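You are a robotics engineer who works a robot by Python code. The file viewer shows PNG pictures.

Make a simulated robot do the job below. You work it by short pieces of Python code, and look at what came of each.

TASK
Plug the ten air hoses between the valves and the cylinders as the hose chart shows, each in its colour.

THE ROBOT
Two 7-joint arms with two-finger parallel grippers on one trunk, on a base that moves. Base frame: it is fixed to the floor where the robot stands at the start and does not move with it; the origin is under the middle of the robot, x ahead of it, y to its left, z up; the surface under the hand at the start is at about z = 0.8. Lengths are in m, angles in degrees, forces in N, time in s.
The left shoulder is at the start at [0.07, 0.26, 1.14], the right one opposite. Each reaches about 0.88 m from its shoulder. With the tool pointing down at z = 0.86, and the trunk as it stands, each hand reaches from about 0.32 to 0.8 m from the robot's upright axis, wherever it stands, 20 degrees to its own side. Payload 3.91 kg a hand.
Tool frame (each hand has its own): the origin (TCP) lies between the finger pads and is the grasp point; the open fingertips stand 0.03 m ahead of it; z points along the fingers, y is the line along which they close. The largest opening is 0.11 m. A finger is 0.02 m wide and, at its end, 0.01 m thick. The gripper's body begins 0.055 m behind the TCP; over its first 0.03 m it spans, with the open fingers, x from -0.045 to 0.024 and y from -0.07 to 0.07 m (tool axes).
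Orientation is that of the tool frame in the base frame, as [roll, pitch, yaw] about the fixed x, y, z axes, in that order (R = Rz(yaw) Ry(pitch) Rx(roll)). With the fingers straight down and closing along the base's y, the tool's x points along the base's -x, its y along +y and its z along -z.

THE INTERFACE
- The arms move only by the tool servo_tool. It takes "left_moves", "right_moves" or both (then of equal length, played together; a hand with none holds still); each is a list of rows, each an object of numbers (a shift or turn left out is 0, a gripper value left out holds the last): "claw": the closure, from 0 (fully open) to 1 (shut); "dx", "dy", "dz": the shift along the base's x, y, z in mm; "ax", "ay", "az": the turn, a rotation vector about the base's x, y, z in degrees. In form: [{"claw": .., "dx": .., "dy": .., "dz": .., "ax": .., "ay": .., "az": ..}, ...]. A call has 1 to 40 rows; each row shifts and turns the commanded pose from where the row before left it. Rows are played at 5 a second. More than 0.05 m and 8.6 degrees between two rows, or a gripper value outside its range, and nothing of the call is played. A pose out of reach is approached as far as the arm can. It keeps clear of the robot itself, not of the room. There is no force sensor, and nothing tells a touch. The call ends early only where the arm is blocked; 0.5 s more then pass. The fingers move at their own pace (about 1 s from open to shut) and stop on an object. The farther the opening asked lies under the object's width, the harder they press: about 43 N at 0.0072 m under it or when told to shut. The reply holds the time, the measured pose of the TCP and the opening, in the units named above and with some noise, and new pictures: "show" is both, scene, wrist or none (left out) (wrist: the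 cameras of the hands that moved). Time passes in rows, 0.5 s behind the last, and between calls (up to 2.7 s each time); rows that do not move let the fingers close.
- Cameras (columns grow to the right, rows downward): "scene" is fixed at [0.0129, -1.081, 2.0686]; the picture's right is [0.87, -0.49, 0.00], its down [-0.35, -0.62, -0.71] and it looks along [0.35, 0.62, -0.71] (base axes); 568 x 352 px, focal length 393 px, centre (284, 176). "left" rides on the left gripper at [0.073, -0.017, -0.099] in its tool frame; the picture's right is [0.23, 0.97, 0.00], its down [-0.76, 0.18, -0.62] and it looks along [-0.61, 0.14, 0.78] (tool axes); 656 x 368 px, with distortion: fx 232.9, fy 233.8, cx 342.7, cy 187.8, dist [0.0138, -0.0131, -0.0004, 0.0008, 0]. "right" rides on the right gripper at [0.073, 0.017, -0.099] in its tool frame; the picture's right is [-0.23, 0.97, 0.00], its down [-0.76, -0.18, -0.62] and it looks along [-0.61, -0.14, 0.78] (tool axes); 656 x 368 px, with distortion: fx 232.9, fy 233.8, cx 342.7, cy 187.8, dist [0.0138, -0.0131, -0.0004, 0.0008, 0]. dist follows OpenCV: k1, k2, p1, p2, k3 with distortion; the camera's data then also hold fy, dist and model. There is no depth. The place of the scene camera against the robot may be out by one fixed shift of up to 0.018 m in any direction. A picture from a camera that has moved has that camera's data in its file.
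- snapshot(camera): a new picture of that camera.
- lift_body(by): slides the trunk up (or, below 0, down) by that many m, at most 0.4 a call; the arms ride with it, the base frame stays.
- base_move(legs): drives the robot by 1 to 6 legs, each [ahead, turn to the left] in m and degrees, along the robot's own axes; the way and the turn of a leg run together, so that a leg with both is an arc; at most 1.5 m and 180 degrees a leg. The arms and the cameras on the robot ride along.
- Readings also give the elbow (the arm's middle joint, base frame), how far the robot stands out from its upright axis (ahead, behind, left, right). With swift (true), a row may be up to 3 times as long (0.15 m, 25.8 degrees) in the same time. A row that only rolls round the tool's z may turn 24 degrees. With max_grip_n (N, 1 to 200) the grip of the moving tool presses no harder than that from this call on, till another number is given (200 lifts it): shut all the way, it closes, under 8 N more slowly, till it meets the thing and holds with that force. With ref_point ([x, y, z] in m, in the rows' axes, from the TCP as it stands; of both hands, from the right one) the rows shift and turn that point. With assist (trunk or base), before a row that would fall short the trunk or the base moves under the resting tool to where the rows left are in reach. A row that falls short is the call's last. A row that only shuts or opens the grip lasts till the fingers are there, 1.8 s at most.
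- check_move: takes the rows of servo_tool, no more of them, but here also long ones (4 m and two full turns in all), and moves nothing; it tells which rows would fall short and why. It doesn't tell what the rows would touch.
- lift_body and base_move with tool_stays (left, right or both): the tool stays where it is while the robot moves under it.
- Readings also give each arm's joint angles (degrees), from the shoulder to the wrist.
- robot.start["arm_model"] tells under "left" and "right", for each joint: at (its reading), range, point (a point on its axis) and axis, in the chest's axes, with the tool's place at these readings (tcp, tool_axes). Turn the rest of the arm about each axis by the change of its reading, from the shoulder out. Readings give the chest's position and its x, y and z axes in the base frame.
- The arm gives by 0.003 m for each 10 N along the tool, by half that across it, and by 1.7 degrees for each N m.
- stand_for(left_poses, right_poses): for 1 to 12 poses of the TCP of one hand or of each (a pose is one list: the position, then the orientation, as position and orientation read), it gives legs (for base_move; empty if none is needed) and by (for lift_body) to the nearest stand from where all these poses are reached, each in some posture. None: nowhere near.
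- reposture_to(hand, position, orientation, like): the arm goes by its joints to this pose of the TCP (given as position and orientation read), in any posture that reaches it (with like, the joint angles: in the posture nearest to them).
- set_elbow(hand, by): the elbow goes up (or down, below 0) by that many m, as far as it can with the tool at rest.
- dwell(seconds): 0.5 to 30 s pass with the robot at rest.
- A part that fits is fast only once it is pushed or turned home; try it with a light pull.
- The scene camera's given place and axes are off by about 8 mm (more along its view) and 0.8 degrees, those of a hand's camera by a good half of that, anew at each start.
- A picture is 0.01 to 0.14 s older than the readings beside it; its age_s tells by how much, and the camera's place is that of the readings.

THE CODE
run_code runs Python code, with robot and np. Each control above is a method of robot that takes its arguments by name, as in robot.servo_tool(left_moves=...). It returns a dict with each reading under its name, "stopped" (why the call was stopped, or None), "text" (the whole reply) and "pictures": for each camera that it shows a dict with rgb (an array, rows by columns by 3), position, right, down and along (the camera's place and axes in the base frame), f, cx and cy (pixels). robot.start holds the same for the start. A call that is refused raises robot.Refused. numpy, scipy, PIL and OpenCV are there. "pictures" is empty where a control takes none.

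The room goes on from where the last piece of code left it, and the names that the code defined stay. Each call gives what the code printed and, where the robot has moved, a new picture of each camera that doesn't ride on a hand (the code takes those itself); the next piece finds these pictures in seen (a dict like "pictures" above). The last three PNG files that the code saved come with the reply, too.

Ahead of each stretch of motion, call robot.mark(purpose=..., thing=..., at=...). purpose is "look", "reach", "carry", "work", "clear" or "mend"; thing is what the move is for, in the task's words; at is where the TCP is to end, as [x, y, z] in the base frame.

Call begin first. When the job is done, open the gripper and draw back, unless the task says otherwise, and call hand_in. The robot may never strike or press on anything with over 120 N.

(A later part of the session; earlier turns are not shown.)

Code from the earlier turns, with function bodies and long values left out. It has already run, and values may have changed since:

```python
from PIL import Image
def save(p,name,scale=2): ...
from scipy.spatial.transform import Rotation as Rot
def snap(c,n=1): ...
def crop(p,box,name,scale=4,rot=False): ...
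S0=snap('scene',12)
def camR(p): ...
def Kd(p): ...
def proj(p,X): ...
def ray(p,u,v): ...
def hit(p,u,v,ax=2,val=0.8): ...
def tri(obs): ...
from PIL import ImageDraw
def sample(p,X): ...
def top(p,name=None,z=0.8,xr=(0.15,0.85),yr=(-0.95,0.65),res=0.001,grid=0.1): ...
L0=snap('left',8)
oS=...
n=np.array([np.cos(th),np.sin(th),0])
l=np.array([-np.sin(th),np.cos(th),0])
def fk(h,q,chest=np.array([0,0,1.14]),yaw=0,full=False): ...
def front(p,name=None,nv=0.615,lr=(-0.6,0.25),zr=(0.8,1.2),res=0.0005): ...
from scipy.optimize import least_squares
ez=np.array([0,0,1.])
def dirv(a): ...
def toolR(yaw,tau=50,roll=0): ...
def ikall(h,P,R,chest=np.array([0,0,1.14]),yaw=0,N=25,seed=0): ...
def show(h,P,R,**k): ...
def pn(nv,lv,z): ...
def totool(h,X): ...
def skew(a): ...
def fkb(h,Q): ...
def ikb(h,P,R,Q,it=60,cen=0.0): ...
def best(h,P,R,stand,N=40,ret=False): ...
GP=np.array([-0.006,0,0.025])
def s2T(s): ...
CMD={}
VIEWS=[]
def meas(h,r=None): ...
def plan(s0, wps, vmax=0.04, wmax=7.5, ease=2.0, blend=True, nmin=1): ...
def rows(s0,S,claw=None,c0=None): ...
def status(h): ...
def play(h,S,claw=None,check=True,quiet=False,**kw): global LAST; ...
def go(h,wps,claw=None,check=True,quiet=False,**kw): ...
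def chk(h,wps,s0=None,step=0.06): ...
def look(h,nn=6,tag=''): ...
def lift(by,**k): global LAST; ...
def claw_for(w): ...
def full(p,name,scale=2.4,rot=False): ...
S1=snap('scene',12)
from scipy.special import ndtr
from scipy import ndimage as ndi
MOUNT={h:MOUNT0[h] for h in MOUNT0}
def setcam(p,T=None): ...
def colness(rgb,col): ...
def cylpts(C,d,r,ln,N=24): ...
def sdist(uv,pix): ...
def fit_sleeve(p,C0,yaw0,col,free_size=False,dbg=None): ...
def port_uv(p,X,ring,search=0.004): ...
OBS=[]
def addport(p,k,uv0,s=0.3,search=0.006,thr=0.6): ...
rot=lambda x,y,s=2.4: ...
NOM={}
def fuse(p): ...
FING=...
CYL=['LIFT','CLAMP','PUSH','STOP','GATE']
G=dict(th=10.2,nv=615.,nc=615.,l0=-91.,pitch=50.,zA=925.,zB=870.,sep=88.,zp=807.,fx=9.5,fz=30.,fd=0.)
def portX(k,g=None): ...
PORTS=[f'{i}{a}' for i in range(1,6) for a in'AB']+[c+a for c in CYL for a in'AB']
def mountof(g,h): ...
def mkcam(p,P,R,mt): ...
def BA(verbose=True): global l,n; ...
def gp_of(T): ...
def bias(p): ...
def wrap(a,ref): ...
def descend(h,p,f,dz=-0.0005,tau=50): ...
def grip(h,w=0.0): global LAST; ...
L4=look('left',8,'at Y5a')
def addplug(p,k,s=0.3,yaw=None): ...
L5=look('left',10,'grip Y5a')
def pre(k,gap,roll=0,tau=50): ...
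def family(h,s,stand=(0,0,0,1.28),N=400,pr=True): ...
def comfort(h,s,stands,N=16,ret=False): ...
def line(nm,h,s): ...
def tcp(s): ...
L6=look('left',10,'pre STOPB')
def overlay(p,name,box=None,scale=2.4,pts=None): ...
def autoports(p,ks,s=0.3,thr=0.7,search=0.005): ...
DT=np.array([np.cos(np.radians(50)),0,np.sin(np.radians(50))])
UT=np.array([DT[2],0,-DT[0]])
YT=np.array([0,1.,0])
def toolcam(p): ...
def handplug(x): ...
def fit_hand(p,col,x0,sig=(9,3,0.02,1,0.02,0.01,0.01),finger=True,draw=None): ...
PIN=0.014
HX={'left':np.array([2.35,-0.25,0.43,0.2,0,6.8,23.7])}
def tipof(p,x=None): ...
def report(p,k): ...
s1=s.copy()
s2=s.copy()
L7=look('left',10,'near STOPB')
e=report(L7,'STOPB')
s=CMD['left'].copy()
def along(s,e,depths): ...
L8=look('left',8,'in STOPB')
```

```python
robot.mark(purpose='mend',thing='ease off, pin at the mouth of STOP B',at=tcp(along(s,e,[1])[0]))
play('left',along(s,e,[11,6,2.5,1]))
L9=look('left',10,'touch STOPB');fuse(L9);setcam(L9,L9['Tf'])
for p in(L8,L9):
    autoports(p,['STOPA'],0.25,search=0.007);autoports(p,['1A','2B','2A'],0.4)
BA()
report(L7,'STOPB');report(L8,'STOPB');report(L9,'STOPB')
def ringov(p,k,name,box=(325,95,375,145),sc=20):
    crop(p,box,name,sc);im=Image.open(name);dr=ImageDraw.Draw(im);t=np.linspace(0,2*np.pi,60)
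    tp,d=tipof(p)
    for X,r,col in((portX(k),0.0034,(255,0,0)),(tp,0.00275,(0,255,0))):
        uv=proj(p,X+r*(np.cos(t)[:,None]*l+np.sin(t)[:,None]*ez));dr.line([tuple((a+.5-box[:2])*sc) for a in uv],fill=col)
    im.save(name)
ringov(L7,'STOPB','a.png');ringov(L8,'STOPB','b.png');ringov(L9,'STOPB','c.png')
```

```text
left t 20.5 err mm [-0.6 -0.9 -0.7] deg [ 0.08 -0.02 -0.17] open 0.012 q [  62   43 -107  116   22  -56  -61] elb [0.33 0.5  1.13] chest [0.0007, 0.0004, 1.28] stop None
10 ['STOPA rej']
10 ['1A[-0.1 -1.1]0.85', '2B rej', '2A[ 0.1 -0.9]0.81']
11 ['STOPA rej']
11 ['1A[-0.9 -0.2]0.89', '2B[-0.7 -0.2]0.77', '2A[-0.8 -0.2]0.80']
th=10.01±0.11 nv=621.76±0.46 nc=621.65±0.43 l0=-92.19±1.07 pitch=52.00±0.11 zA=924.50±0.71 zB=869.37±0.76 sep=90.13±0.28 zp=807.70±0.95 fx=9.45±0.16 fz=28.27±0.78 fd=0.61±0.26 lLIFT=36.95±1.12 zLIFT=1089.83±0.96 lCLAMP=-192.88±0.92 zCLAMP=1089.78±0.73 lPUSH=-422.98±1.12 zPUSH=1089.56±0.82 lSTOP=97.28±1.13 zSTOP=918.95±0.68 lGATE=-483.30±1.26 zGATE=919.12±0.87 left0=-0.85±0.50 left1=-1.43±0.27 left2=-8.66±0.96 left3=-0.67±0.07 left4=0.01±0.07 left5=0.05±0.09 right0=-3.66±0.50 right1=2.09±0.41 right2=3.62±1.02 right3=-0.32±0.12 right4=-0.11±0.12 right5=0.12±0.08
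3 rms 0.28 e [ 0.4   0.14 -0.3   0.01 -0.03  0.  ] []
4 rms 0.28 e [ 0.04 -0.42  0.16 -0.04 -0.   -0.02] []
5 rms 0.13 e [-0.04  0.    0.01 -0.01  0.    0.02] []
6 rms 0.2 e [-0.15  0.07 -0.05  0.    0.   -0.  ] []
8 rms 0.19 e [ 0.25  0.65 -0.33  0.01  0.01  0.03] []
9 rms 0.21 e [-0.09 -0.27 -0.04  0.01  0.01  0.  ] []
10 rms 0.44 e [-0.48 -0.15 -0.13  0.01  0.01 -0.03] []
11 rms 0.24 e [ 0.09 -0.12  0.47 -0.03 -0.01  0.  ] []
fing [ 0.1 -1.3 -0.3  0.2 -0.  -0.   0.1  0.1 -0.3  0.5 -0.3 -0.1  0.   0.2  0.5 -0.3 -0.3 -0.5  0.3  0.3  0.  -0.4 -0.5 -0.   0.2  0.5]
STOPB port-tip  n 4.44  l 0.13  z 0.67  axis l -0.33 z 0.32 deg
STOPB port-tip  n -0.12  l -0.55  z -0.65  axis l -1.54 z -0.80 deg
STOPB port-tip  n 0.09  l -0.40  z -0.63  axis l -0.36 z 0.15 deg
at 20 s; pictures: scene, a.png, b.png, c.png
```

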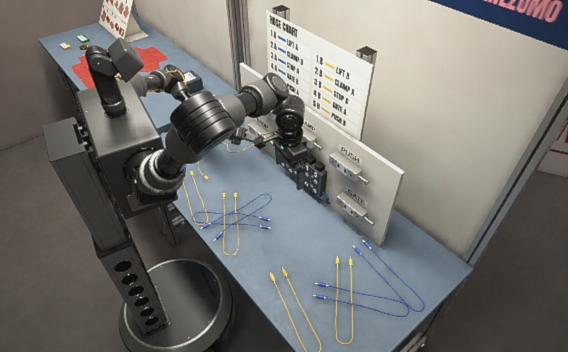

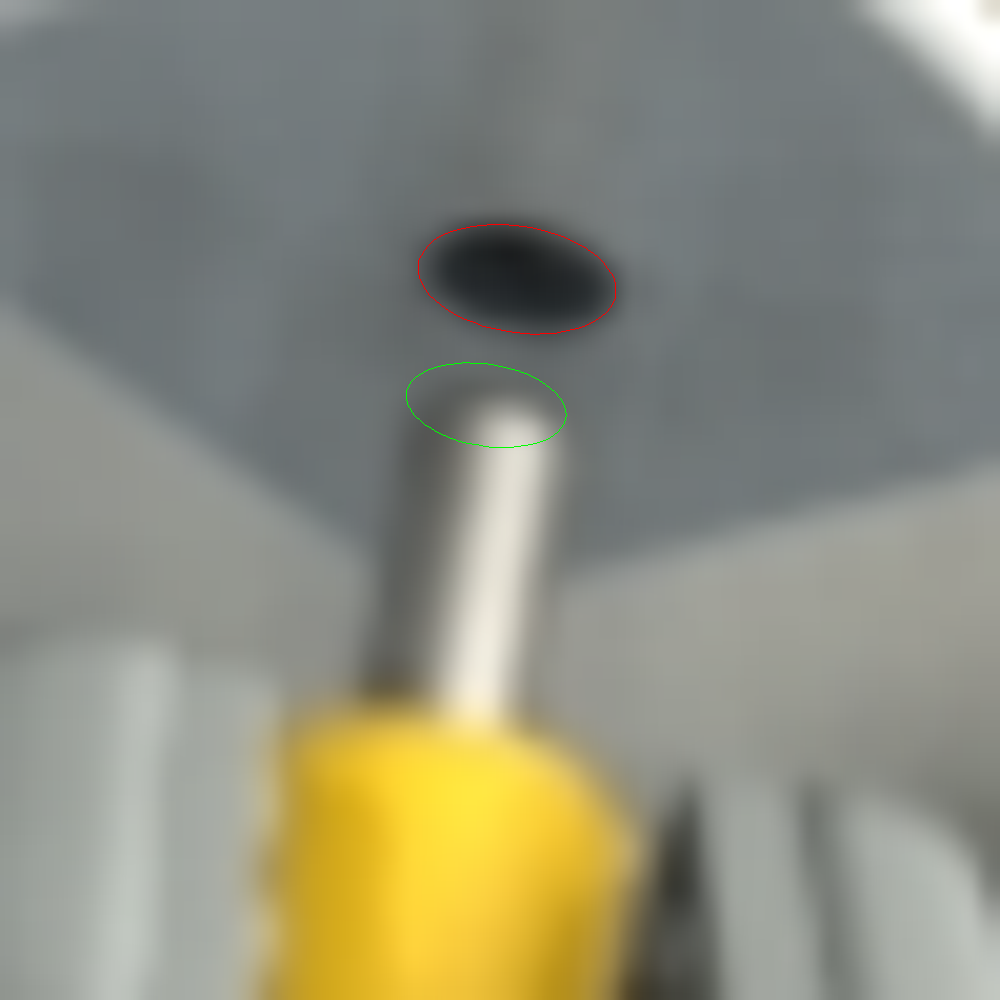

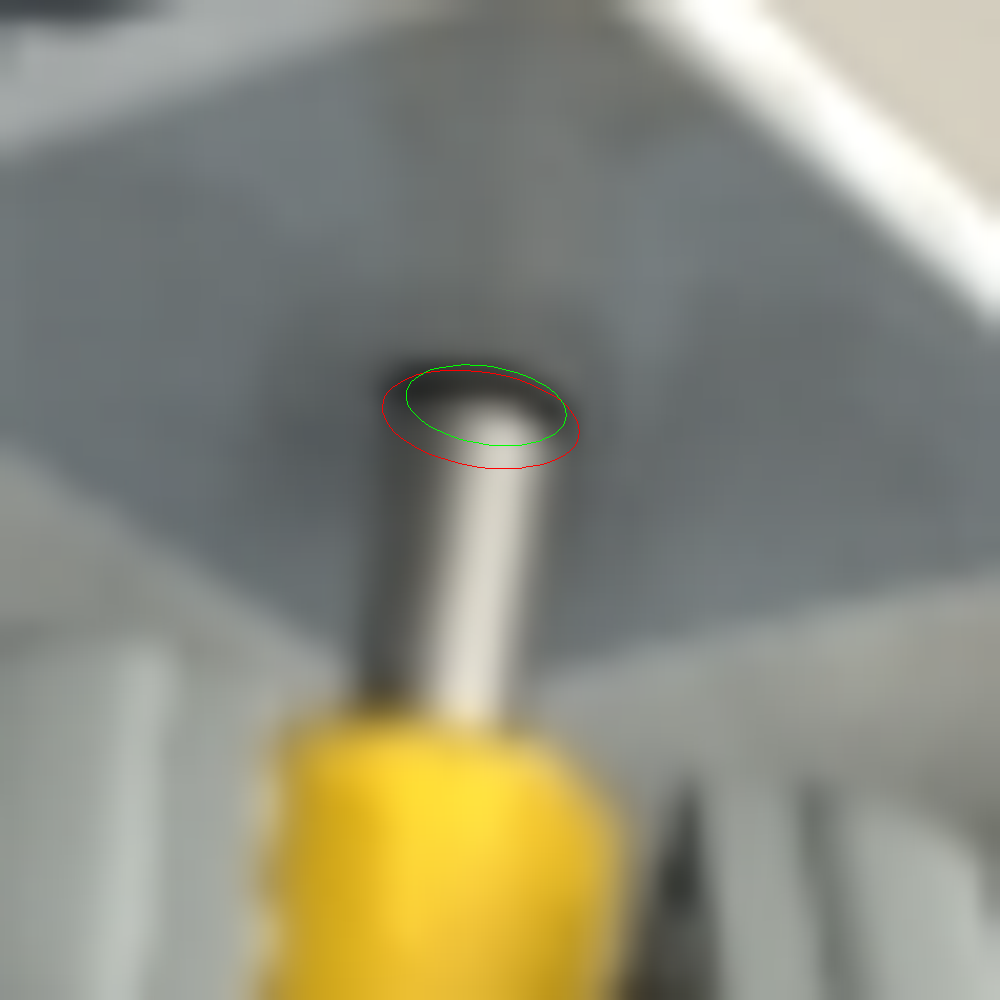

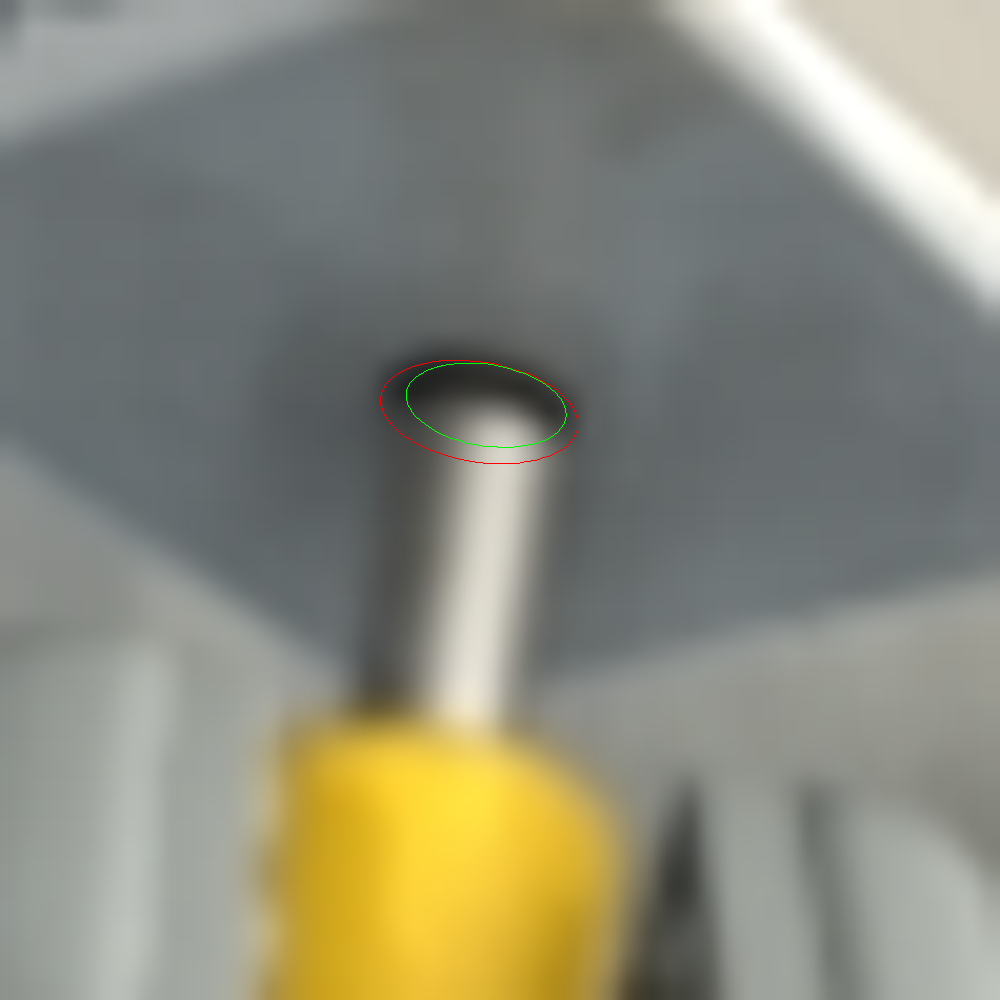

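```python
R=s2T(CMD['left'])[1];ub=R@UT;yb=R@YT;print(ub,yb,ub@l,ub[2])
def off(s,e,dn,du,dy=0):
    R=s2T(s)[1];a=s.copy();a[:3]+=e+(n*dn+R@UT*du+R@YT*dy)/1e3;return a
play('left',[off(s,e,0,0.3),off(s,e,0,1.1),off(s,e,1.5,1.2),off(s,e,3,1.2)])
L10=look('left',10,'probe');fuse(L10);setcam(L10,L10['Tf'])
ringov(L10,'STOPB','a.png');report(L10,'STOPB')
```

```text
[-0.1109  0.6331  0.766 ] [ 0.1322 -0.7545  0.6428] 0.6427870849028982 0.7660444431189781
left t 21.4 err mm [-2.5 -1.8 -1.6] deg [-0.13  0.06 -0.52] open 0.012 q [  62   43 -106  116   21  -56  -60] elb [0.33 0.5  1.13] chest [-0.001, -0.0006, 1.2793] stop None
STOPB port-tip  n -0.27  l 0.18  z 0.20  axis l -0.62 z 0.04 deg
at 21 s; pictures: scene, a.png
```

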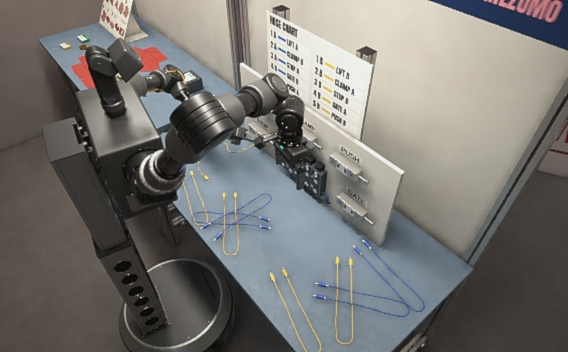

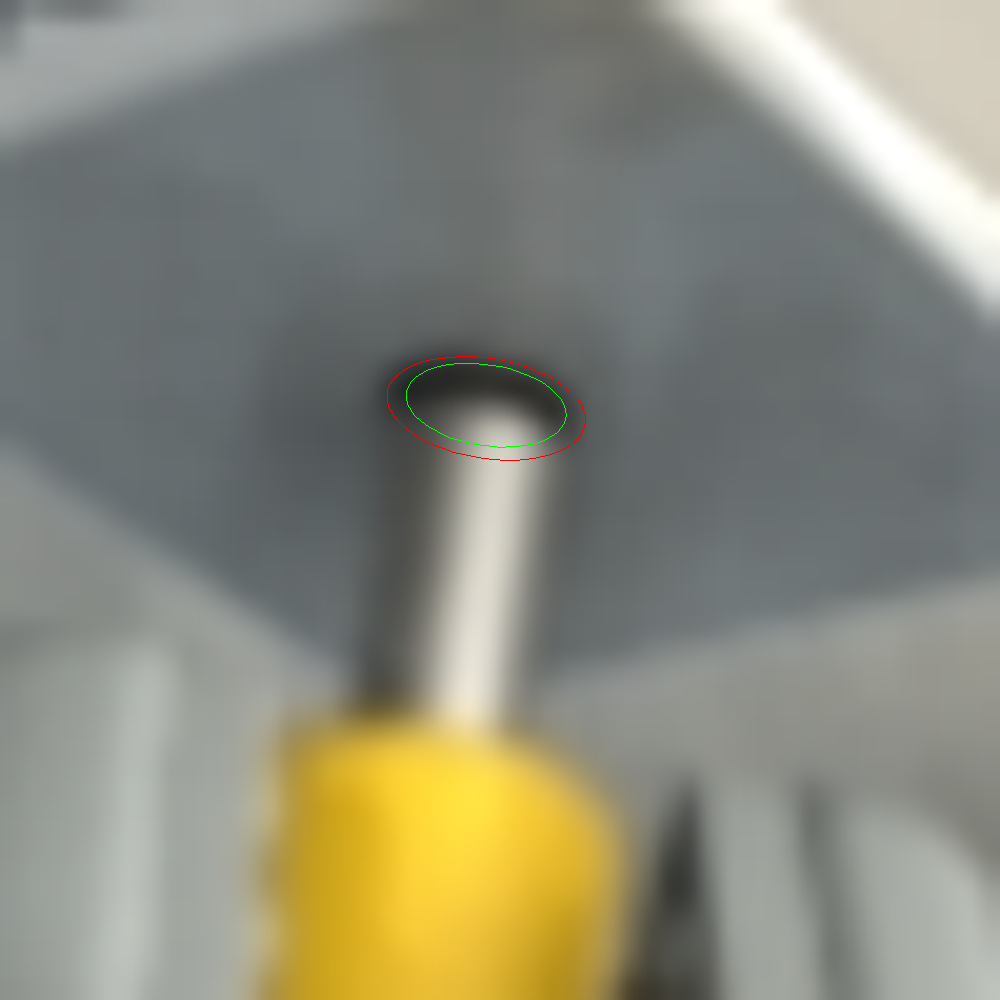

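```python
TT=np.linspace(0,2*np.pi,40,endpoint=False)
def port_fit(p,X,ring,excl=None):
    g=p['rgb'].mean(2);H,W=g.shape;V,U=np.mgrid[0:H,0:W]
    circ=np.cos(TT)[:,None]*l+np.sin(TT)[:,None]*ez;R_o=0.0093;x=np.array([0,0,3.4,9.3,0.8])
    for it in range(2):
        Xc=X+(x[0]*l+x[1]*ez)/1e3;uv=proj(p,Xc+(R_o if ring else 0.0034)*circ)
        if not np.isfinite(uv).all(): return None
        lo=uv.min(0)-6;hi=uv.max(0)+6;m=(U>=lo[0])&(U<=hi[0])&(V>=lo[1])&(V<=hi[1]);pix=np.c_[U[m],V[m]].astype(float);c=g[m]
        if len(c)<20: return None
        k=sdist(uv,pix)<(1.8 if ring else 3.0)
        if excl is not None: k&=sdist(excl,pix)>1.5
        pix=pix[k];c=c[k]
        if len(c)<15: return None
        def model(x):
            Xc=X+(x[0]*l+x[1]*ez)/1e3
            cols=[np.ones(len(c)),ndtr(-sdist(proj(p,Xc+x[2]/1e3*circ),pix)/x[4])]
            if ring: cols.append(ndtr(-sdist(proj(p,Xc+x[3]/1e3*circ),pix)/x[4]))
            A=np.stack(cols,1);co=np.linalg.lstsq(A,c,rcond=None)[0];return A@co-c,co
        f=lambda x:np.r_[model(x)[0]/6,(x[2]-3.4)/0.1,(x[3]-9.3)/0.3,(x[4]-0.8)/0.1,x[0]/5,x[1]/5]
        x=least_squares(f,x,loss='soft_l1').x
    r,co=model(x);Xc=X+(x[0]*l+x[1]*ez)/1e3
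    return dict(uv=proj(p,Xc),x=x,q=np.std(r)/np.abs(co[-1]),co=co,X=Xc)
def autoports(p,ks,s=0.2,thr=0.12,search=0.005,quiet=False):
    out=[]
    for k in ks:
        X=portX(k);u=proj(p,X)
        if not np.isfinite(u).all() or not(5<u[0]<650 and 4<u[1]<360): continue
        X0=X
        if 25<u[1] and 25<u[0]<630:
            uv,sc,Y=port_uv(p,X,k[0].isdigit(),search)
            if uv is not None and sc>0.7: X0=Y
        f=port_fit(p,X0,k[0].isdigit())
        OBS[:]=[o for o in OBS if not(o[0]==p['id'] and o[1]==k)]
        good=f is not None and f['q']<thr and f['co'][1]<-20 and np.linalg.norm(f['X']-X)<0.007
        if good: OBS.append((p['id'],k,f['uv'],s*max(1,f['q']/0.05)));out.append(f"{k}{np.round(f['uv']-u,1)}q{f['q']:.2f}r{f['x'][2]:.2f}")
        else: out.append(k+' rej'+('' if f is None else f"{f['q']:.2f}"))
    if not quiet: print(p['id'],out)
play('left',[off(s,e,0,1.2),off(s,e,-3,1.2),off(s,e,-3.5,1.2)])
L11=look('left',10,'off');fuse(L11);setcam(L11,L11['Tf'])
autoports(L6,['STOPB'],0.1);autoports(L6,['1A','1B','2B','2A','3B'],0.15)
for p in(L7,L11): autoports(p,['STOPB'],0.1)
for p in(L7,L8,L9,L10,L11): autoports(p,['STOPA'],0.1);autoports(p,['1A','2B','2A'],0.15)
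BA()
for p in(L6,L7,L8,L9,L10,L11): report(p,'STOPB')
ringov(L11,'STOPB','a.png')
```

```text
left t 22.3 err mm [ 0.9 -0.6  0.2] deg [-0.11 -0.07  0.02] open 0.012 q [  61   43 -107  117   23  -57  -62] elb [0.33 0.5  1.13] chest [-0.0001, -0.0007, 1.2798] stop None
8 ['STOPB[0. 0.]q0.02r3.35']
8 ['1A[-0.  0.]q0.05r3.46', '1B[-0.1 -0.1]q0.05r3.28', '2B[ 0.  -0.1]q0.06r3.36', '2A[0.1 0. ]q0.05r3.29', '3B[ 0.1 -0.1]q0.06r3.31']
9 ['STOPB[ 0. -0.]q0.07r3.19']
13 ['STOPB rej0.32']
9 []
9 ['1A[ 0.  -0.1]q0.05r3.44', '2B[ 0.  -0.1]q0.10r3.35', '2A[ 0.2 -0. ]q0.08r3.41']
10 ['STOPA[-2.7 -2.1]q0.05r3.41']
10 ['1A[-0.1 -0.3]q0.07r3.36', '2B[ 0.1 -0.3]q0.09r3.34', '2A[ 0.2 -0.2]q0.10r3.27']
11 ['STOPA rej0.05']
11 ['1A[-0.1 -0.1]q0.06r3.40', '2B[-0.1 -0.1]q0.12r3.34', '2A[-0.1 -0. ]q0.08r3.27']
12 ['STOPA[-0.9 -0.8]q0.05r3.39']
12 ['1A[-0.7 -0. ]q0.06r3.37', '2B[-0.3 -0.1]q0.10r3.38', '2A[-0.6  0.1]q0.06r3.41']
13 []
13 ['1A[-0.2  0.6]q0.05r3.39', '2B[-0.1  0.4]q0.11r3.39', '2A[-0.1  0.5]q0.09r3.31']
th=10.06±0.09 nv=621.83±0.44 nc=621.67±0.41 l0=-92.52±0.92 pitch=52.02±0.10 zA=924.19±0.63 zB=869.15±0.68 sep=90.20±0.27 zp=807.44±0.92 fx=9.42±0.15 fz=28.48±0.71 fd=0.52±0.24 lLIFT=36.55±0.94 zLIFT=1089.53±0.92 lCLAMP=-193.19±0.79 zCLAMP=1089.49±0.66 lPUSH=-423.35±1.00 zPUSH=1089.20±0.72 lSTOP=96.85±0.97 zSTOP=918.85±0.62 lGATE=-483.71±1.15 zGATE=918.79±0.79 left0=-1.02±0.43 left1=-1.35±0.25 left2=-8.11±0.75 left3=-0.67±0.07 left4=0.00±0.07 left5=0.00±0.08 right0=-3.70±0.49 right1=1.99±0.38 right2=4.07±0.89 right3=-0.35±0.12 right4=-0.08±0.11 right5=0.11±0.07
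5 rms 0.14 e [-0.04  0.01  0.01 -0.01  0.    0.02] []
6 rms 0.21 e [-0.16  0.08 -0.06  0.    0.   -0.  ] []
8 rms 0.29 e [ 0.27  0.75 -0.36  0.03  0.02  0.01] []
9 rms 0.22 e [-0.15 -0.24 -0.14  0.03  0.01 -0.02] []
10 rms 0.31 e [-0.46 -0.79 -0.35  0.04  0.02 -0.06] []
11 rms 0.17 e [-0.01 -0.15  0.41 -0.03 -0.01 -0.  ] []
12 rms 0.33 e [-0.25  0.03  0.28 -0.07 -0.01  0.05] []
13 rms 0.17 e [ 0.42  0.18  0.03  0.   -0.    0.03] []
fing [ 0.1 -1.4 -0.4  0.2 -0.  -0.   0.1  0.1 -0.4  0.5 -0.4 -0.1 -0.   0.1  0.6 -0.3 -0.3 -0.4  0.3  0.3  0.  -0.5 -0.5 -0.   0.2  0.4]
STOPB port-tip  n 36.88  l -0.20  z -0.75  axis l -0.37 z 0.22 deg
STOPB port-tip  n 4.47  l 0.13  z 0.67  axis l -0.40 z 0.32 deg
STOPB port-tip  n -0.04  l 0.13  z -0.53  axis l -1.61 z -0.81 deg
STOPB port-tip  n 0.18  l -0.34  z -0.67  axis l -0.41 z 0.15 deg
STOPB port-tip  n -0.06  l 0.13  z -0.20  axis l -0.62 z 0.04 deg
STOPB port-tip  n 2.21  l -0.79  z -0.96  axis l -0.21 z 0.22 deg
at 22 s; pictures: scene, a.png
```

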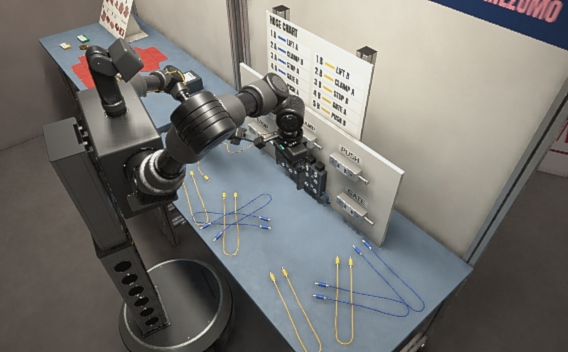

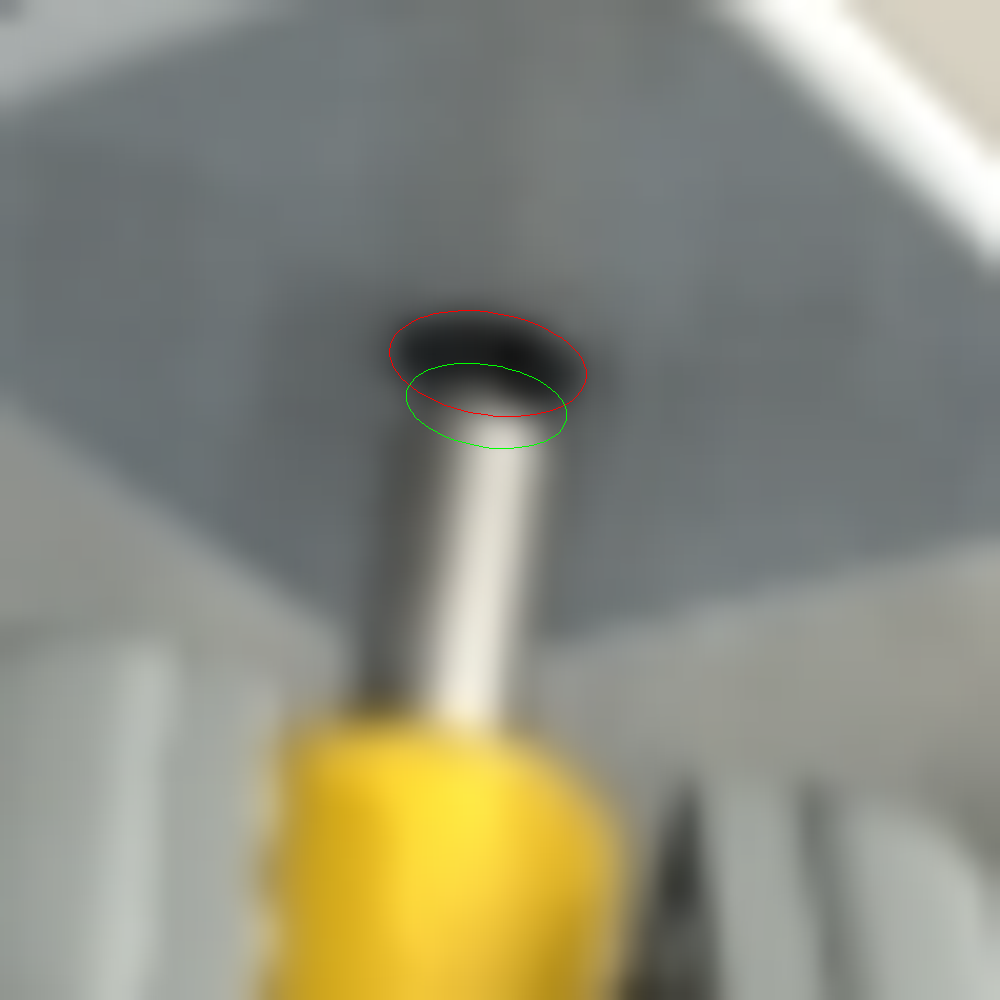

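```python
robot.mark(purpose='work',thing='press yellow plug into STOP B',at=tcp(along(s,e,[14])[0]))
play('left',[off(s,e,d_,1.3) for d_ in(-2,-0.5,1,2.5,4)])
L12=look('left',10,'probe');fuse(L12);setcam(L12,L12['Tf'])
autoports(L12,['STOPA'],0.1);autoports(L12,['1A','2B','2A'],0.15)
BA(False);report(L12,'STOPB')
ringov(L12,'STOPB','a.png')
crop(L5,(395,120,435,205),'b.png',13)
```

```text
left t 23.5 err mm [ 0.9 -0.7  0.8] deg [-0.11 -0.07 -0.08] open 0.012 q [  62   43 -106  116   21  -56  -60] elb [0.33 0.5  1.13] chest [-0.0004, -0.0006, 1.2798] stop None
14 ['STOPA[1.9 0.4]q0.05r3.38']
14 ['1A[ 0.4 -0. ]q0.08r3.38', '2B[0.5 0. ]q0.11r3.38', '2A[0.4 0.2]q0.06r3.36']
STOPB port-tip  n -4.24  l -1.37  z -1.85  axis l -0.28 z 0.22 deg
at 24 s; pictures: scene, a.png, b.png
```

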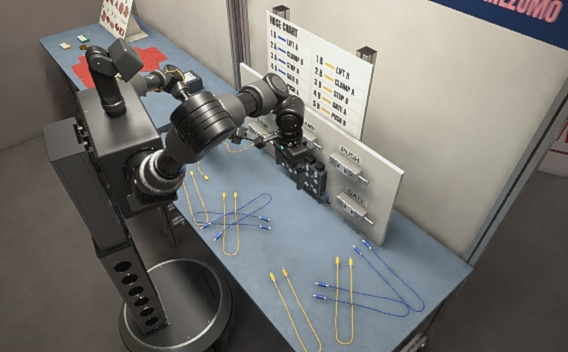

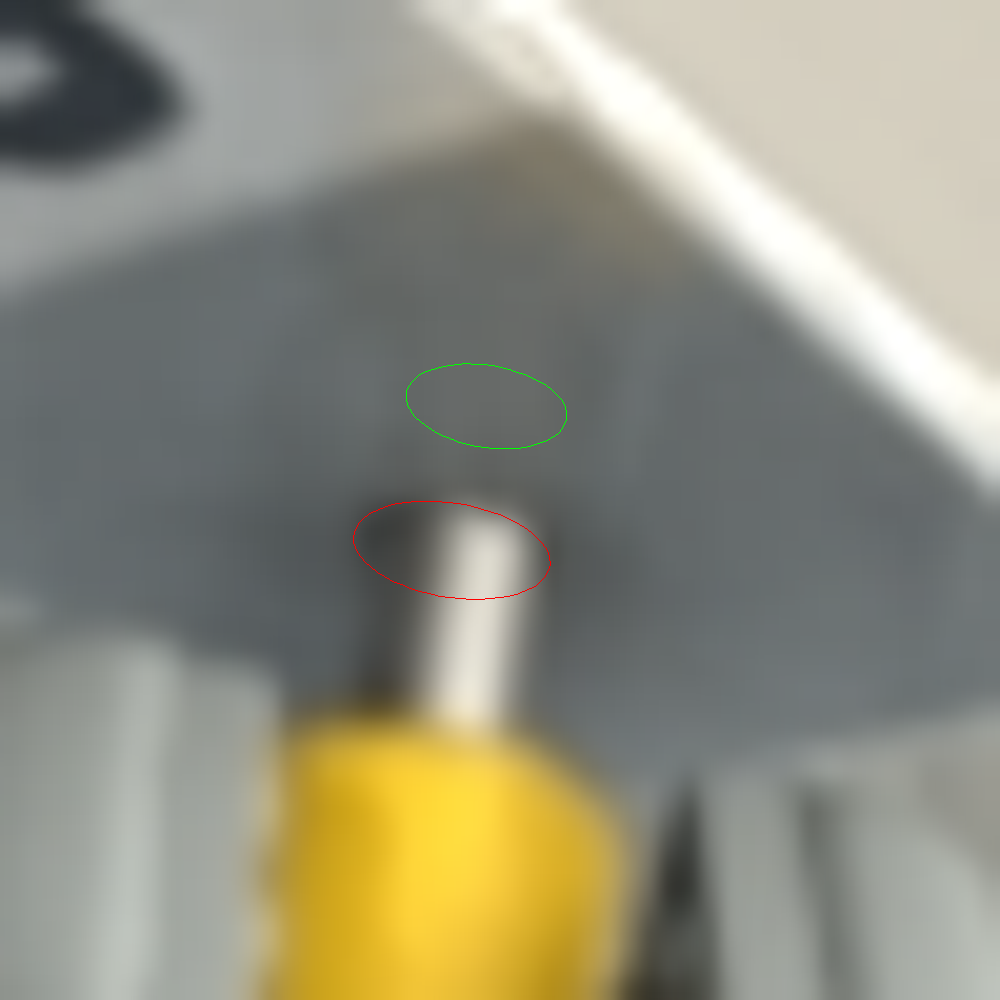

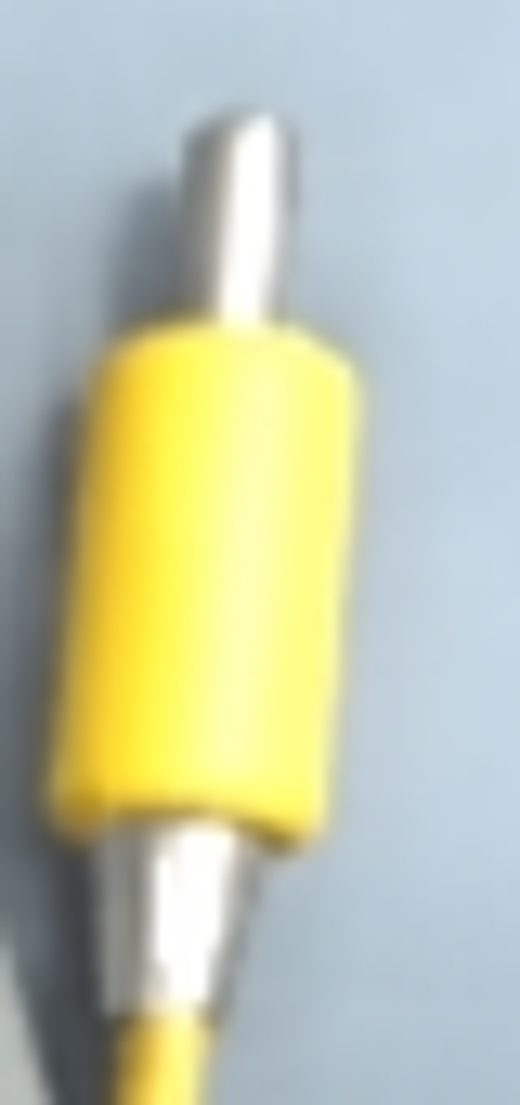

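```python
play('left',[off(s,e,d_,1.0) for d_ in(7,10,13,15.5,17)])
L13=look('left',10,'home');fuse(L13);setcam(L13,L13['Tf'])
autoports(L13,['STOPA'],0.1);autoports(L13,['1A','2B','2A'],0.15)
BA(False);report(L13,'STOPB')
overlay(L13,'a.png');overlay(L13,'b.png',(305,80,395,190),10,pts={'p':portX('STOPB'),'t':tipof(L13)[0]})
```

```text
left t 24.9 err mm [-5.4 -1.1  2.5] deg [0.   0.05 0.03] open 0.012 q [  62   43 -105  114   17  -54  -57] elb [0.33 0.5  1.14] chest [-0.0027, 0.0002, 1.2799] stop None
15 ['STOPA[-0.2  0.4]q0.05r3.43']
15 ['1A[0.5 0.3]q0.08r3.47', '2B[0.4 0.1]q0.08r3.39', '2A[0.5 0.2]q0.08r3.39']
STOPB port-tip  n -13.01  l -1.48  z -2.10  axis l -0.33 z 0.16 deg
at 25 s; pictures: scene, a.png, b.png
```

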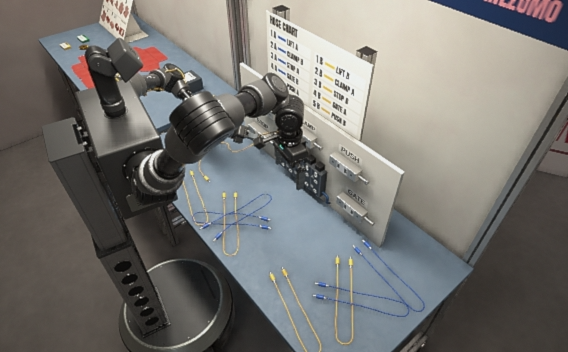

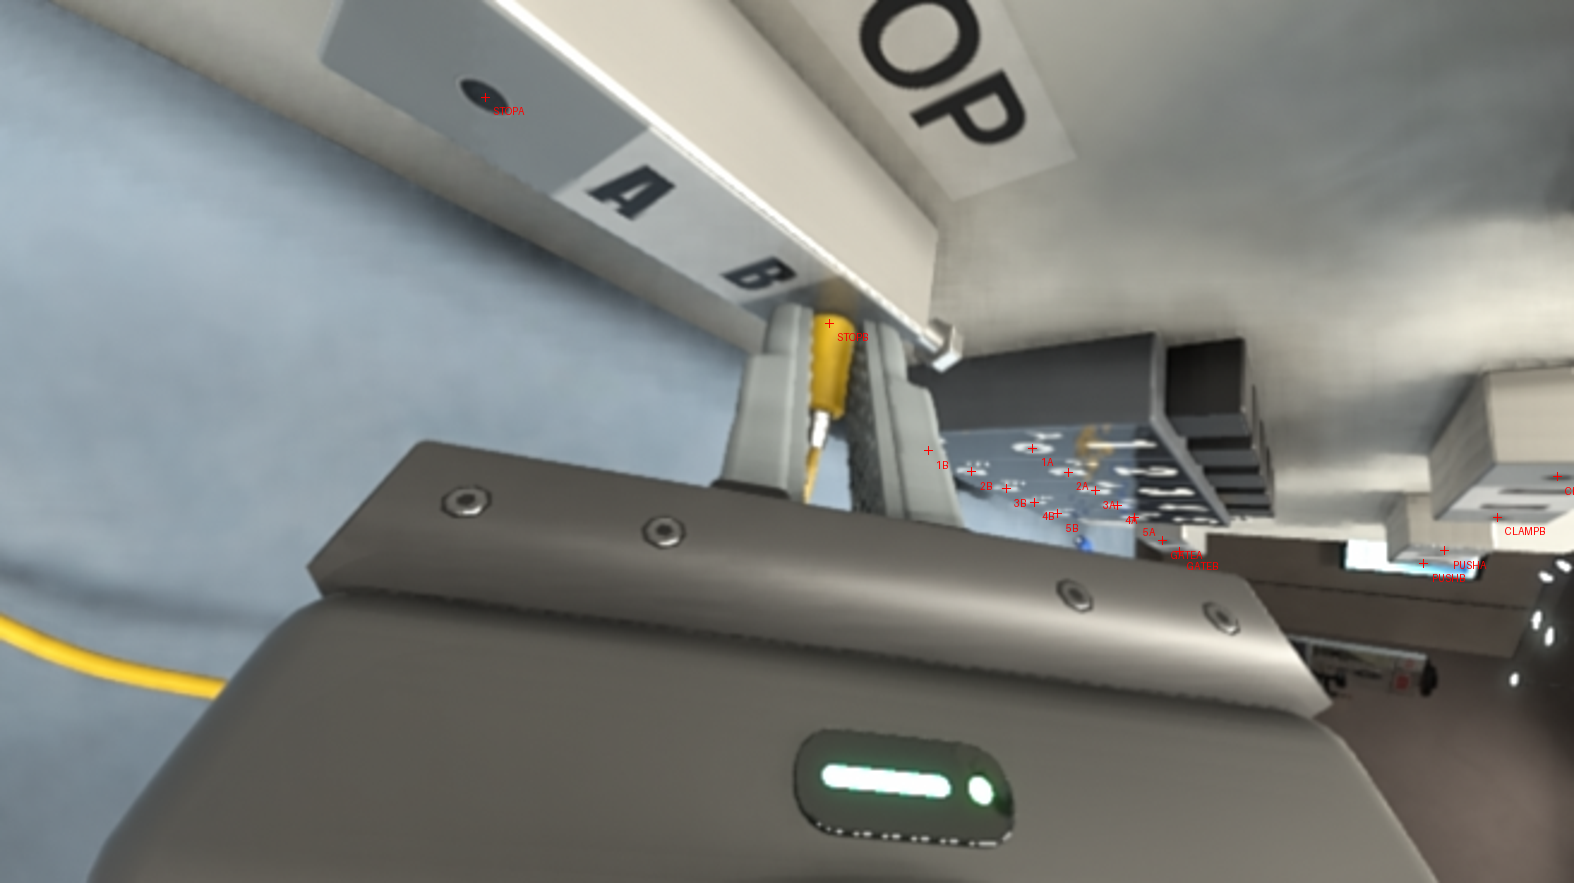

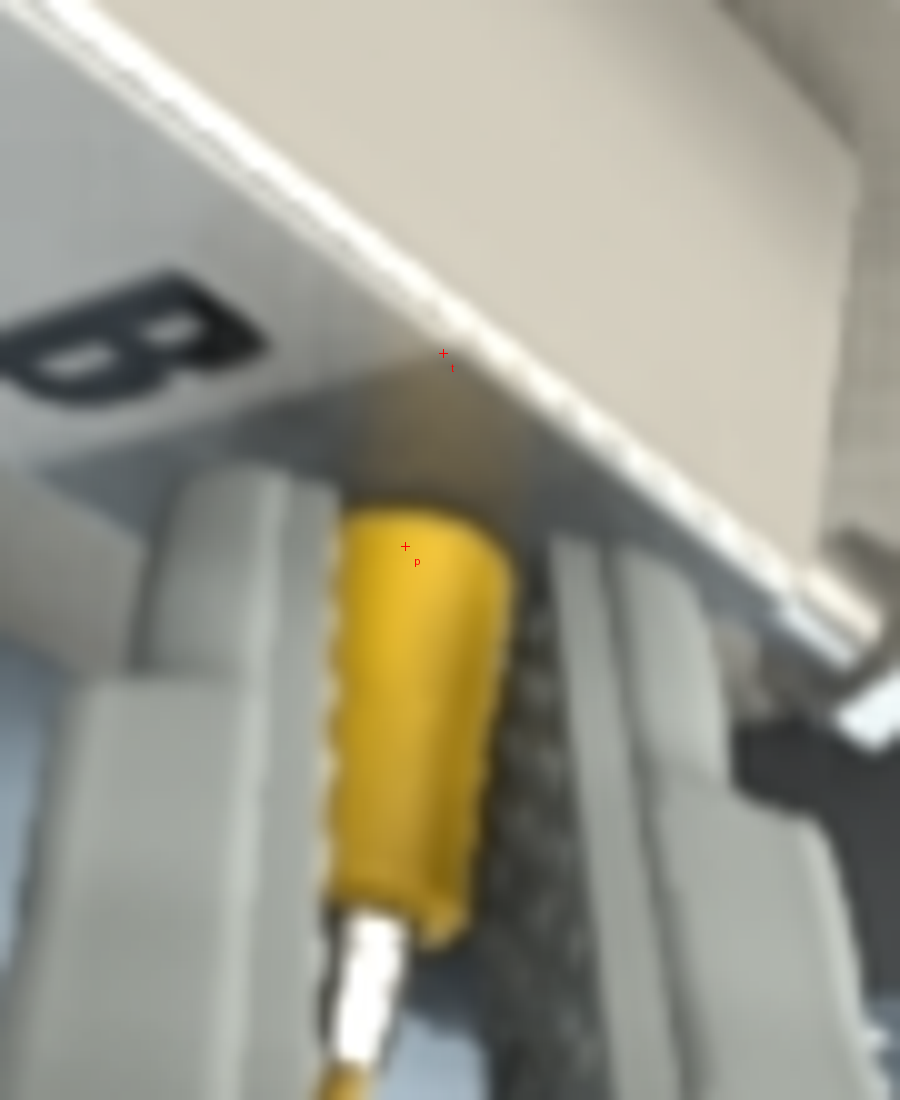

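```python
play('left',[off(s,e,d_,1.2) for d_ in(19,21,21)])
La=look('left',6,'press');fuse(La);setcam(La,La['Tf'])
play('left',[off(s,e,d_,1.2) for d_ in(16,12,9,9)])
Lb=look('left',6,'pull');fuse(Lb);setcam(Lb,Lb['Tf'])
for p in(La,Lb): autoports(p,['STOPA'],0.1);autoports(p,['1A','2B','2A'],0.15)
BA(False);report(La,'STOPB');report(Lb,'STOPB')
overlay(La,'a.png',(305,80,395,190),8);overlay(Lb,'b.png',(305,80,395,190),8)
```

```text
left t 25.7 err mm [-7.  -0.9 -0.3] deg [-0.07  0.12 -0.37] open 0.012 q [  63   43 -105  114   16  -54  -56] elb [0.33 0.5  1.14] chest [-0.004, -0.0001, 1.2794] stop None
left t 26.6 err mm [ 4.5  0.7 -0.7] deg [-0.1  -0.51  0.18] open 0.012 q [  63   43 -107  115   20  -55  -59] elb [0.33 0.5  1.14] chest [0.0013, 0.0005, 1.2813] stop None
16 ['STOPA[-0.2 -1.4]q0.05r3.36']
16 ['1A[-0.2 -0.7]q0.08r3.38', '2B[-0.2 -0.5]q0.12r3.28', '2A[-0.1 -0.6]q0.07r3.36']
17 ['STOPA[-3.1 -1.8]q0.05r3.38']
17 ['1A[-0.9 -0.5]q0.08r3.41', '2B rej0.21', '2A[-0.7 -0.3]q0.12r3.36']
STOPB port-tip  n -13.91  l -1.40  z -1.68  axis l -0.69 z 0.09 deg
STOPB port-tip  n -13.76  l -1.51  z -1.81  axis l -0.05 z 0.64 deg
at 27 s; pictures: scene, a.png, b.png
```

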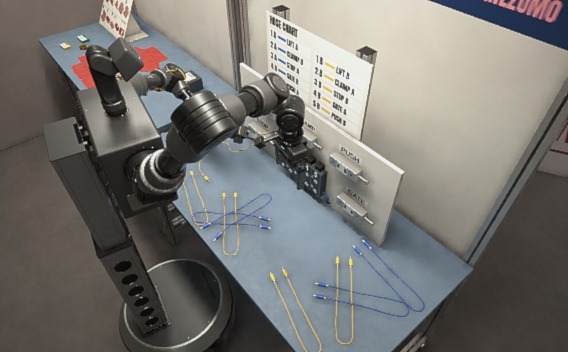

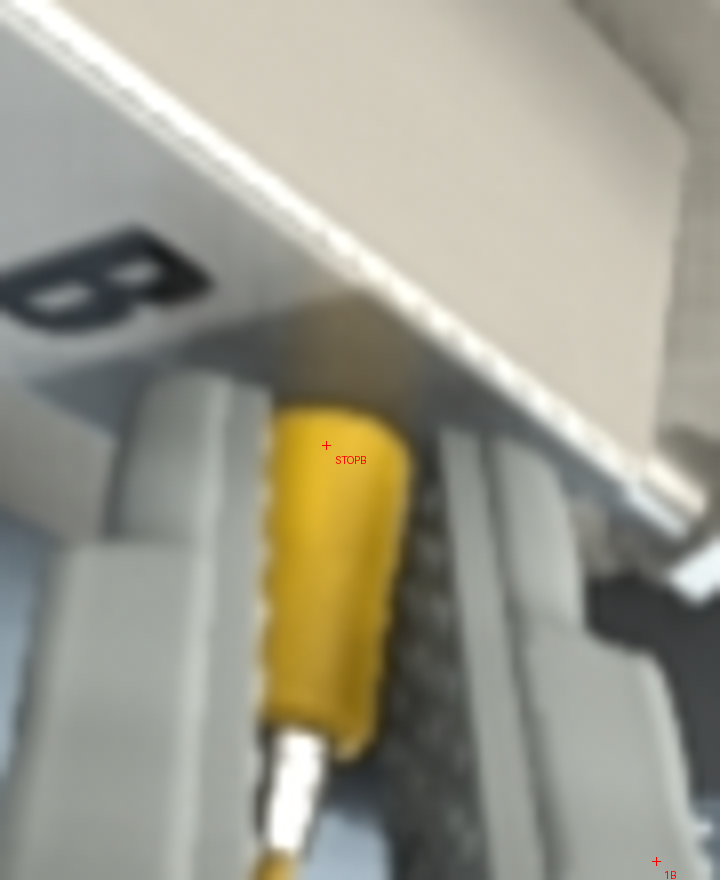

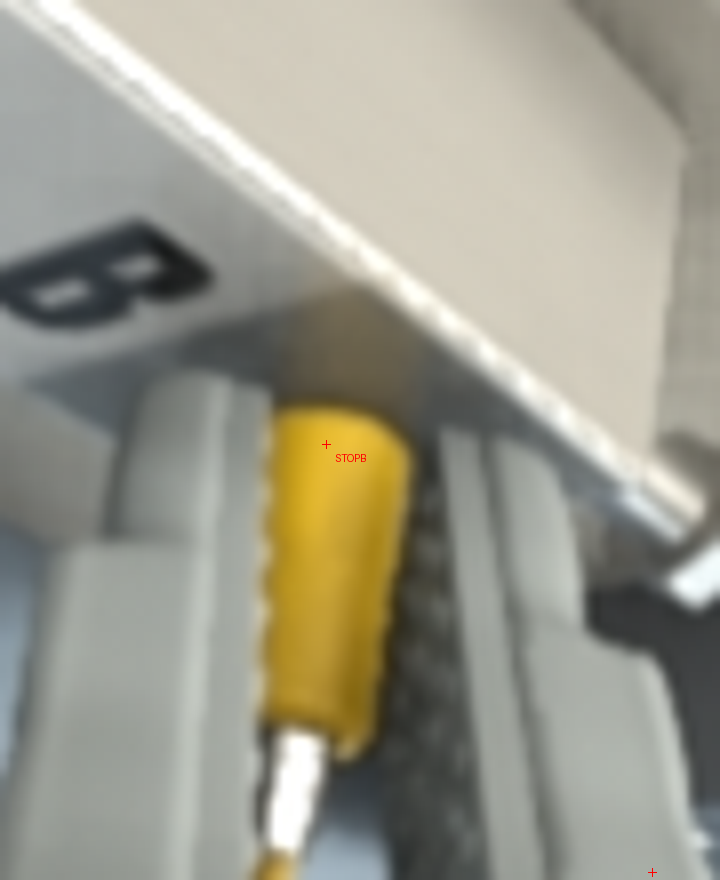

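```python
import inspect
# tie the panel to its evident regular sizes
def BA(verbose=True):
    global n,l
    from scipy.sparse import lil_matrix
    from scipy.optimize._numdiff import approx_derivative,group_columns
    vids=sorted({o[0] for o in OBS});lm=sorted({o[1] for o in OBS if o[1] not in PORTS})
    for k in lm:
        if 'x'+k not in G:
            o=[o for o in OBS if o[1]==k][0];X=hit(VIEWS[o[0]],*o[2],2,G['zp']/1e3)*1e3;G['x'+k],G['y'+k]=X[0],X[1];G['dz'+k]=0.
    keys=[k for k in G];nk=len(keys);byv={v:[o for o in OBS if o[0]==v] for v in vids}
    for v in vids: fuse(VIEWS[v])
    def pose(v,e):
        P,R=VIEWS[v]['Tf'];return P+e[:3]/1e3,Rot.from_rotvec(e[3:],degrees=True).as_matrix()@R
    def f(x,split=False):
        g=dict(zip(keys,x));mt={h:mountof(g,h) for h in NOM};res=[];PX={k:portX(k,g) for k in PORTS}
        for k in lm: PX[k]=np.array([g['x'+k],g['y'+k],g['zp']+g['dz'+k]])/1e3
        for j,v in enumerate(vids):
            e=x[nk+6*j:nk+6*j+6];p=VIEWS[v];c=mkcam(p,*pose(v,e),mt[p['h']]);o=byv[v]
            r=(proj(c,np.array([PX[a[1]] for a in o]))-np.array([a[2] for a in o]))/np.array([a[3] for a in o])[:,None]
            res.append(np.r_[r.ravel(),e[:3]/0.55,e[3:]/0.07])
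        fr=[]
        for h,w,sy,sx,uv in FING:
            c=mkcam(L0,np.zeros(3),np.eye(3),mt[h]);fr+=list((proj(c,np.array([sx*g['fx']/1e3,sy*(w/2+g['fd']/1e3),g['fz']/1e3]))-uv)/0.7)
        pr=[(g['fx']-9.5)/1,(g['fz']-30)/2.,g['fd']/1.]+[g[f'{h}{i}']/(4 if i<3 else 0.5) for h in NOM for i in range(6)]+[g['dz'+k]/0.4 for k in lm]
        zb=g['zB'];pr+=[(g['pitch']-52)/0.02,(g['sep']-90)/0.03,(g['zA']-zb-55)/0.03,(g['zp']-zb+63)/0.3,(g['nv']-g['nc'])/0.2]+[(g['z'+c]-zb-a)/0.1 for c,a in zip(CYL,(220,220,220,50,50))]
        if split: return res,fr,pr
        return np.nan_to_num(np.concatenate(res+[fr,pr]),nan=50)
    x0=np.r_[[G[k] for k in keys],np.concatenate([VIEWS[v].get('e',np.zeros(6)) for v in vids])]
    res,fr,pr=f(x0,True);m=sum(map(len,res))+len(fr)+len(pr);sp=lil_matrix((m,len(x0)),dtype=int);sp[:,:nk]=1;i=0
    for j,r in enumerate(res): sp[i:i+len(r),nk+6*j:nk+6*j+6]=1;i+=len(r)
    sp=sp.tocsr();grp=group_columns(sp)
    jac=lambda x:approx_derivative(f,x,method='2-point',abs_step=1e-4,sparsity=(sp,grp)).toarray()
    s=least_squares(f,x0,jac=jac,loss='soft_l1',f_scale=1.5,max_nfev=25)
    G.update(dict(zip(keys,s.x)));sd=dict(zip(keys,np.sqrt(np.diag(np.linalg.pinv(s.jac.T@s.jac)))))
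    for h in NOM: MOUNT[h]=mountof(G,h)
    for j,v in enumerate(vids): VIEWS[v]['e']=s.x[nk+6*j:nk+6*j+6];VIEWS[v]['Tb']=pose(v,VIEWS[v]['e'])
    for p in VIEWS: fuse(p);setcam(p,p.get('Tb',p['Tf']))
    n=dirv(G['th']);l=dirv(G['th']+90)
    if verbose:
        print(' '.join(f'{k}={G[k]:.2f}±{sd[k]:.2f}' for k in keys if not any(k.endswith(a) for a in lm)))
        res,fr,pr=f(s.x,True)
        print([(v,round(np.sqrt(np.mean(r[:-6]**2)),2)) for v,r in zip(vids,res)][-14:])
BA()
for p in(L8,L10,L12,L13,La,Lb): report(p,'STOPB')
P,R=L4['Tb'];v=R.T@(np.array([G['xY5a'],G['yY5a'],G['zp']])/1e3-P)-GP;print('from table',np.array([v@DT,v@YT,v@UT])*1e3)
# scene camera
so=[(portX(k),uv) for k,uv in oS.items()]
for k in('Y1a','Y2a','Y2b','B1a','B1b','B2a','B2b','B3a','B3b','Y3a','Y3b','B4a','B4b','Y5a','Y5b'):
    X=np.array([G['x'+k],G['y'+k],G['zp']])/1e3;pp=S1
    cn=ndi.gaussian_filter(colness(pp['rgb'],k[0].lower()),1.0);u=proj(pp,X+[0.007,0.017,0]);V,U=np.mgrid[0:352,0:568];m=np.hypot(U-u[0],V-u[1])<4
    i=np.argmax(np.where(m,cn,-999));m=np.hypot(U-U.flat[i],V-V.flat[i])<3.6;w=np.clip(cn[m]-(cn.flat[i]+np.median(cn[m]))/2+8,0,None);so.append((X,((U[m]*w).sum()/w.sum()+.5,(V[m]*w).sum()/w.sum()+.5)))
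SG=dict(position=S0['position'].copy(),R=camR(S0).T.copy())
def scam(x):
    M=Rot.from_rotvec(x[3:],degrees=True).as_matrix()@SG['R'];return dict(position=SG['position']+x[:3]/1e3,right=M[:,0],down=M[:,1],along=M[:,2],f=393.,cx=283.5,cy=175.5)
f=lambda x:np.r_[((proj(scam(x),np.array([a for a,b in so]))-np.array([b for a,b in so])+.5)/0.4).ravel(),x[:3]/15,x[3:]/0.8]
r=least_squares(f,np.zeros(6),loss='soft_l1');SC=scam(r.x);print(r.x,np.abs(r.fun[:-6]*0.4).mean())
def scene(nn=8):
    p=snap('scene',nn);p.update(SC);return p
S4=scene();top(S4,'a.png',z=0.805,xr=(0.1,0.65),yr=(-0.25,0.55),res=0.0006,grid=0.05)
```

```text
th=10.07±0.08 nv=621.98±0.41 nc=621.82±0.39 l0=-92.67±0.88 pitch=52.00±0.02 zA=924.00±0.58 zB=869.00±0.58 sep=90.00±0.03 zp=806.26±0.67 fx=9.41±0.15 fz=28.78±0.63 fd=0.49±0.23 lLIFT=36.40±0.85 zLIFT=1089.01±0.59 lCLAMP=-193.10±0.74 zCLAMP=1089.03±0.58 lPUSH=-423.28±0.91 zPUSH=1089.00±0.58 lSTOP=96.56±0.90 zSTOP=918.95±0.58 lGATE=-483.70±1.05 zGATE=918.98±0.58 left0=-1.01±0.41 left1=-1.28±0.23 left2=-7.57±0.68 left3=-0.71±0.06 left4=-0.02±0.05 left5=-0.01±0.07 right0=-3.57±0.48 right1=2.00±0.34 right2=4.42±0.76 right3=-0.41±0.11 right4=-0.07±0.09 right5=0.10±0.07
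[(3, np.float64(0.31)), (4, np.float64(0.29)), (5, np.float64(0.14)), (6, np.float64(0.29)), (8, np.float64(0.22)), (9, np.float64(0.24)), (10, np.float64(0.28)), (11, np.float64(0.2)), (12, np.float64(0.32)), (13, np.float64(0.11)), (14, np.float64(0.27)), (15, np.float64(0.16)), (16, np.float64(0.17)), (17, np.float64(0.16))]
STOPB port-tip  n 0.07  l 0.11  z -0.47  axis l -1.62 z -0.81 deg
STOPB port-tip  n 0.08  l 0.10  z -0.19  axis l -0.63 z 0.04 deg
STOPB port-tip  n -4.11  l -1.50  z -1.83  axis l -0.31 z 0.22 deg
STOPB port-tip  n -12.89  l -1.57  z -2.07  axis l -0.35 z 0.16 deg
STOPB port-tip  n -13.73  l -1.41  z -1.64  axis l -0.70 z 0.09 deg
STOPB port-tip  n -13.57  l -1.52  z -1.77  axis l -0.07 z 0.64 deg
from table [ 2.8655 -0.554  -1.2512]
[-5.8869 -2.1706 -4.2967 -0.2367 -0.1686 -0.0306] 0.21657111091104753
at 27 s; pictures: a.png
```

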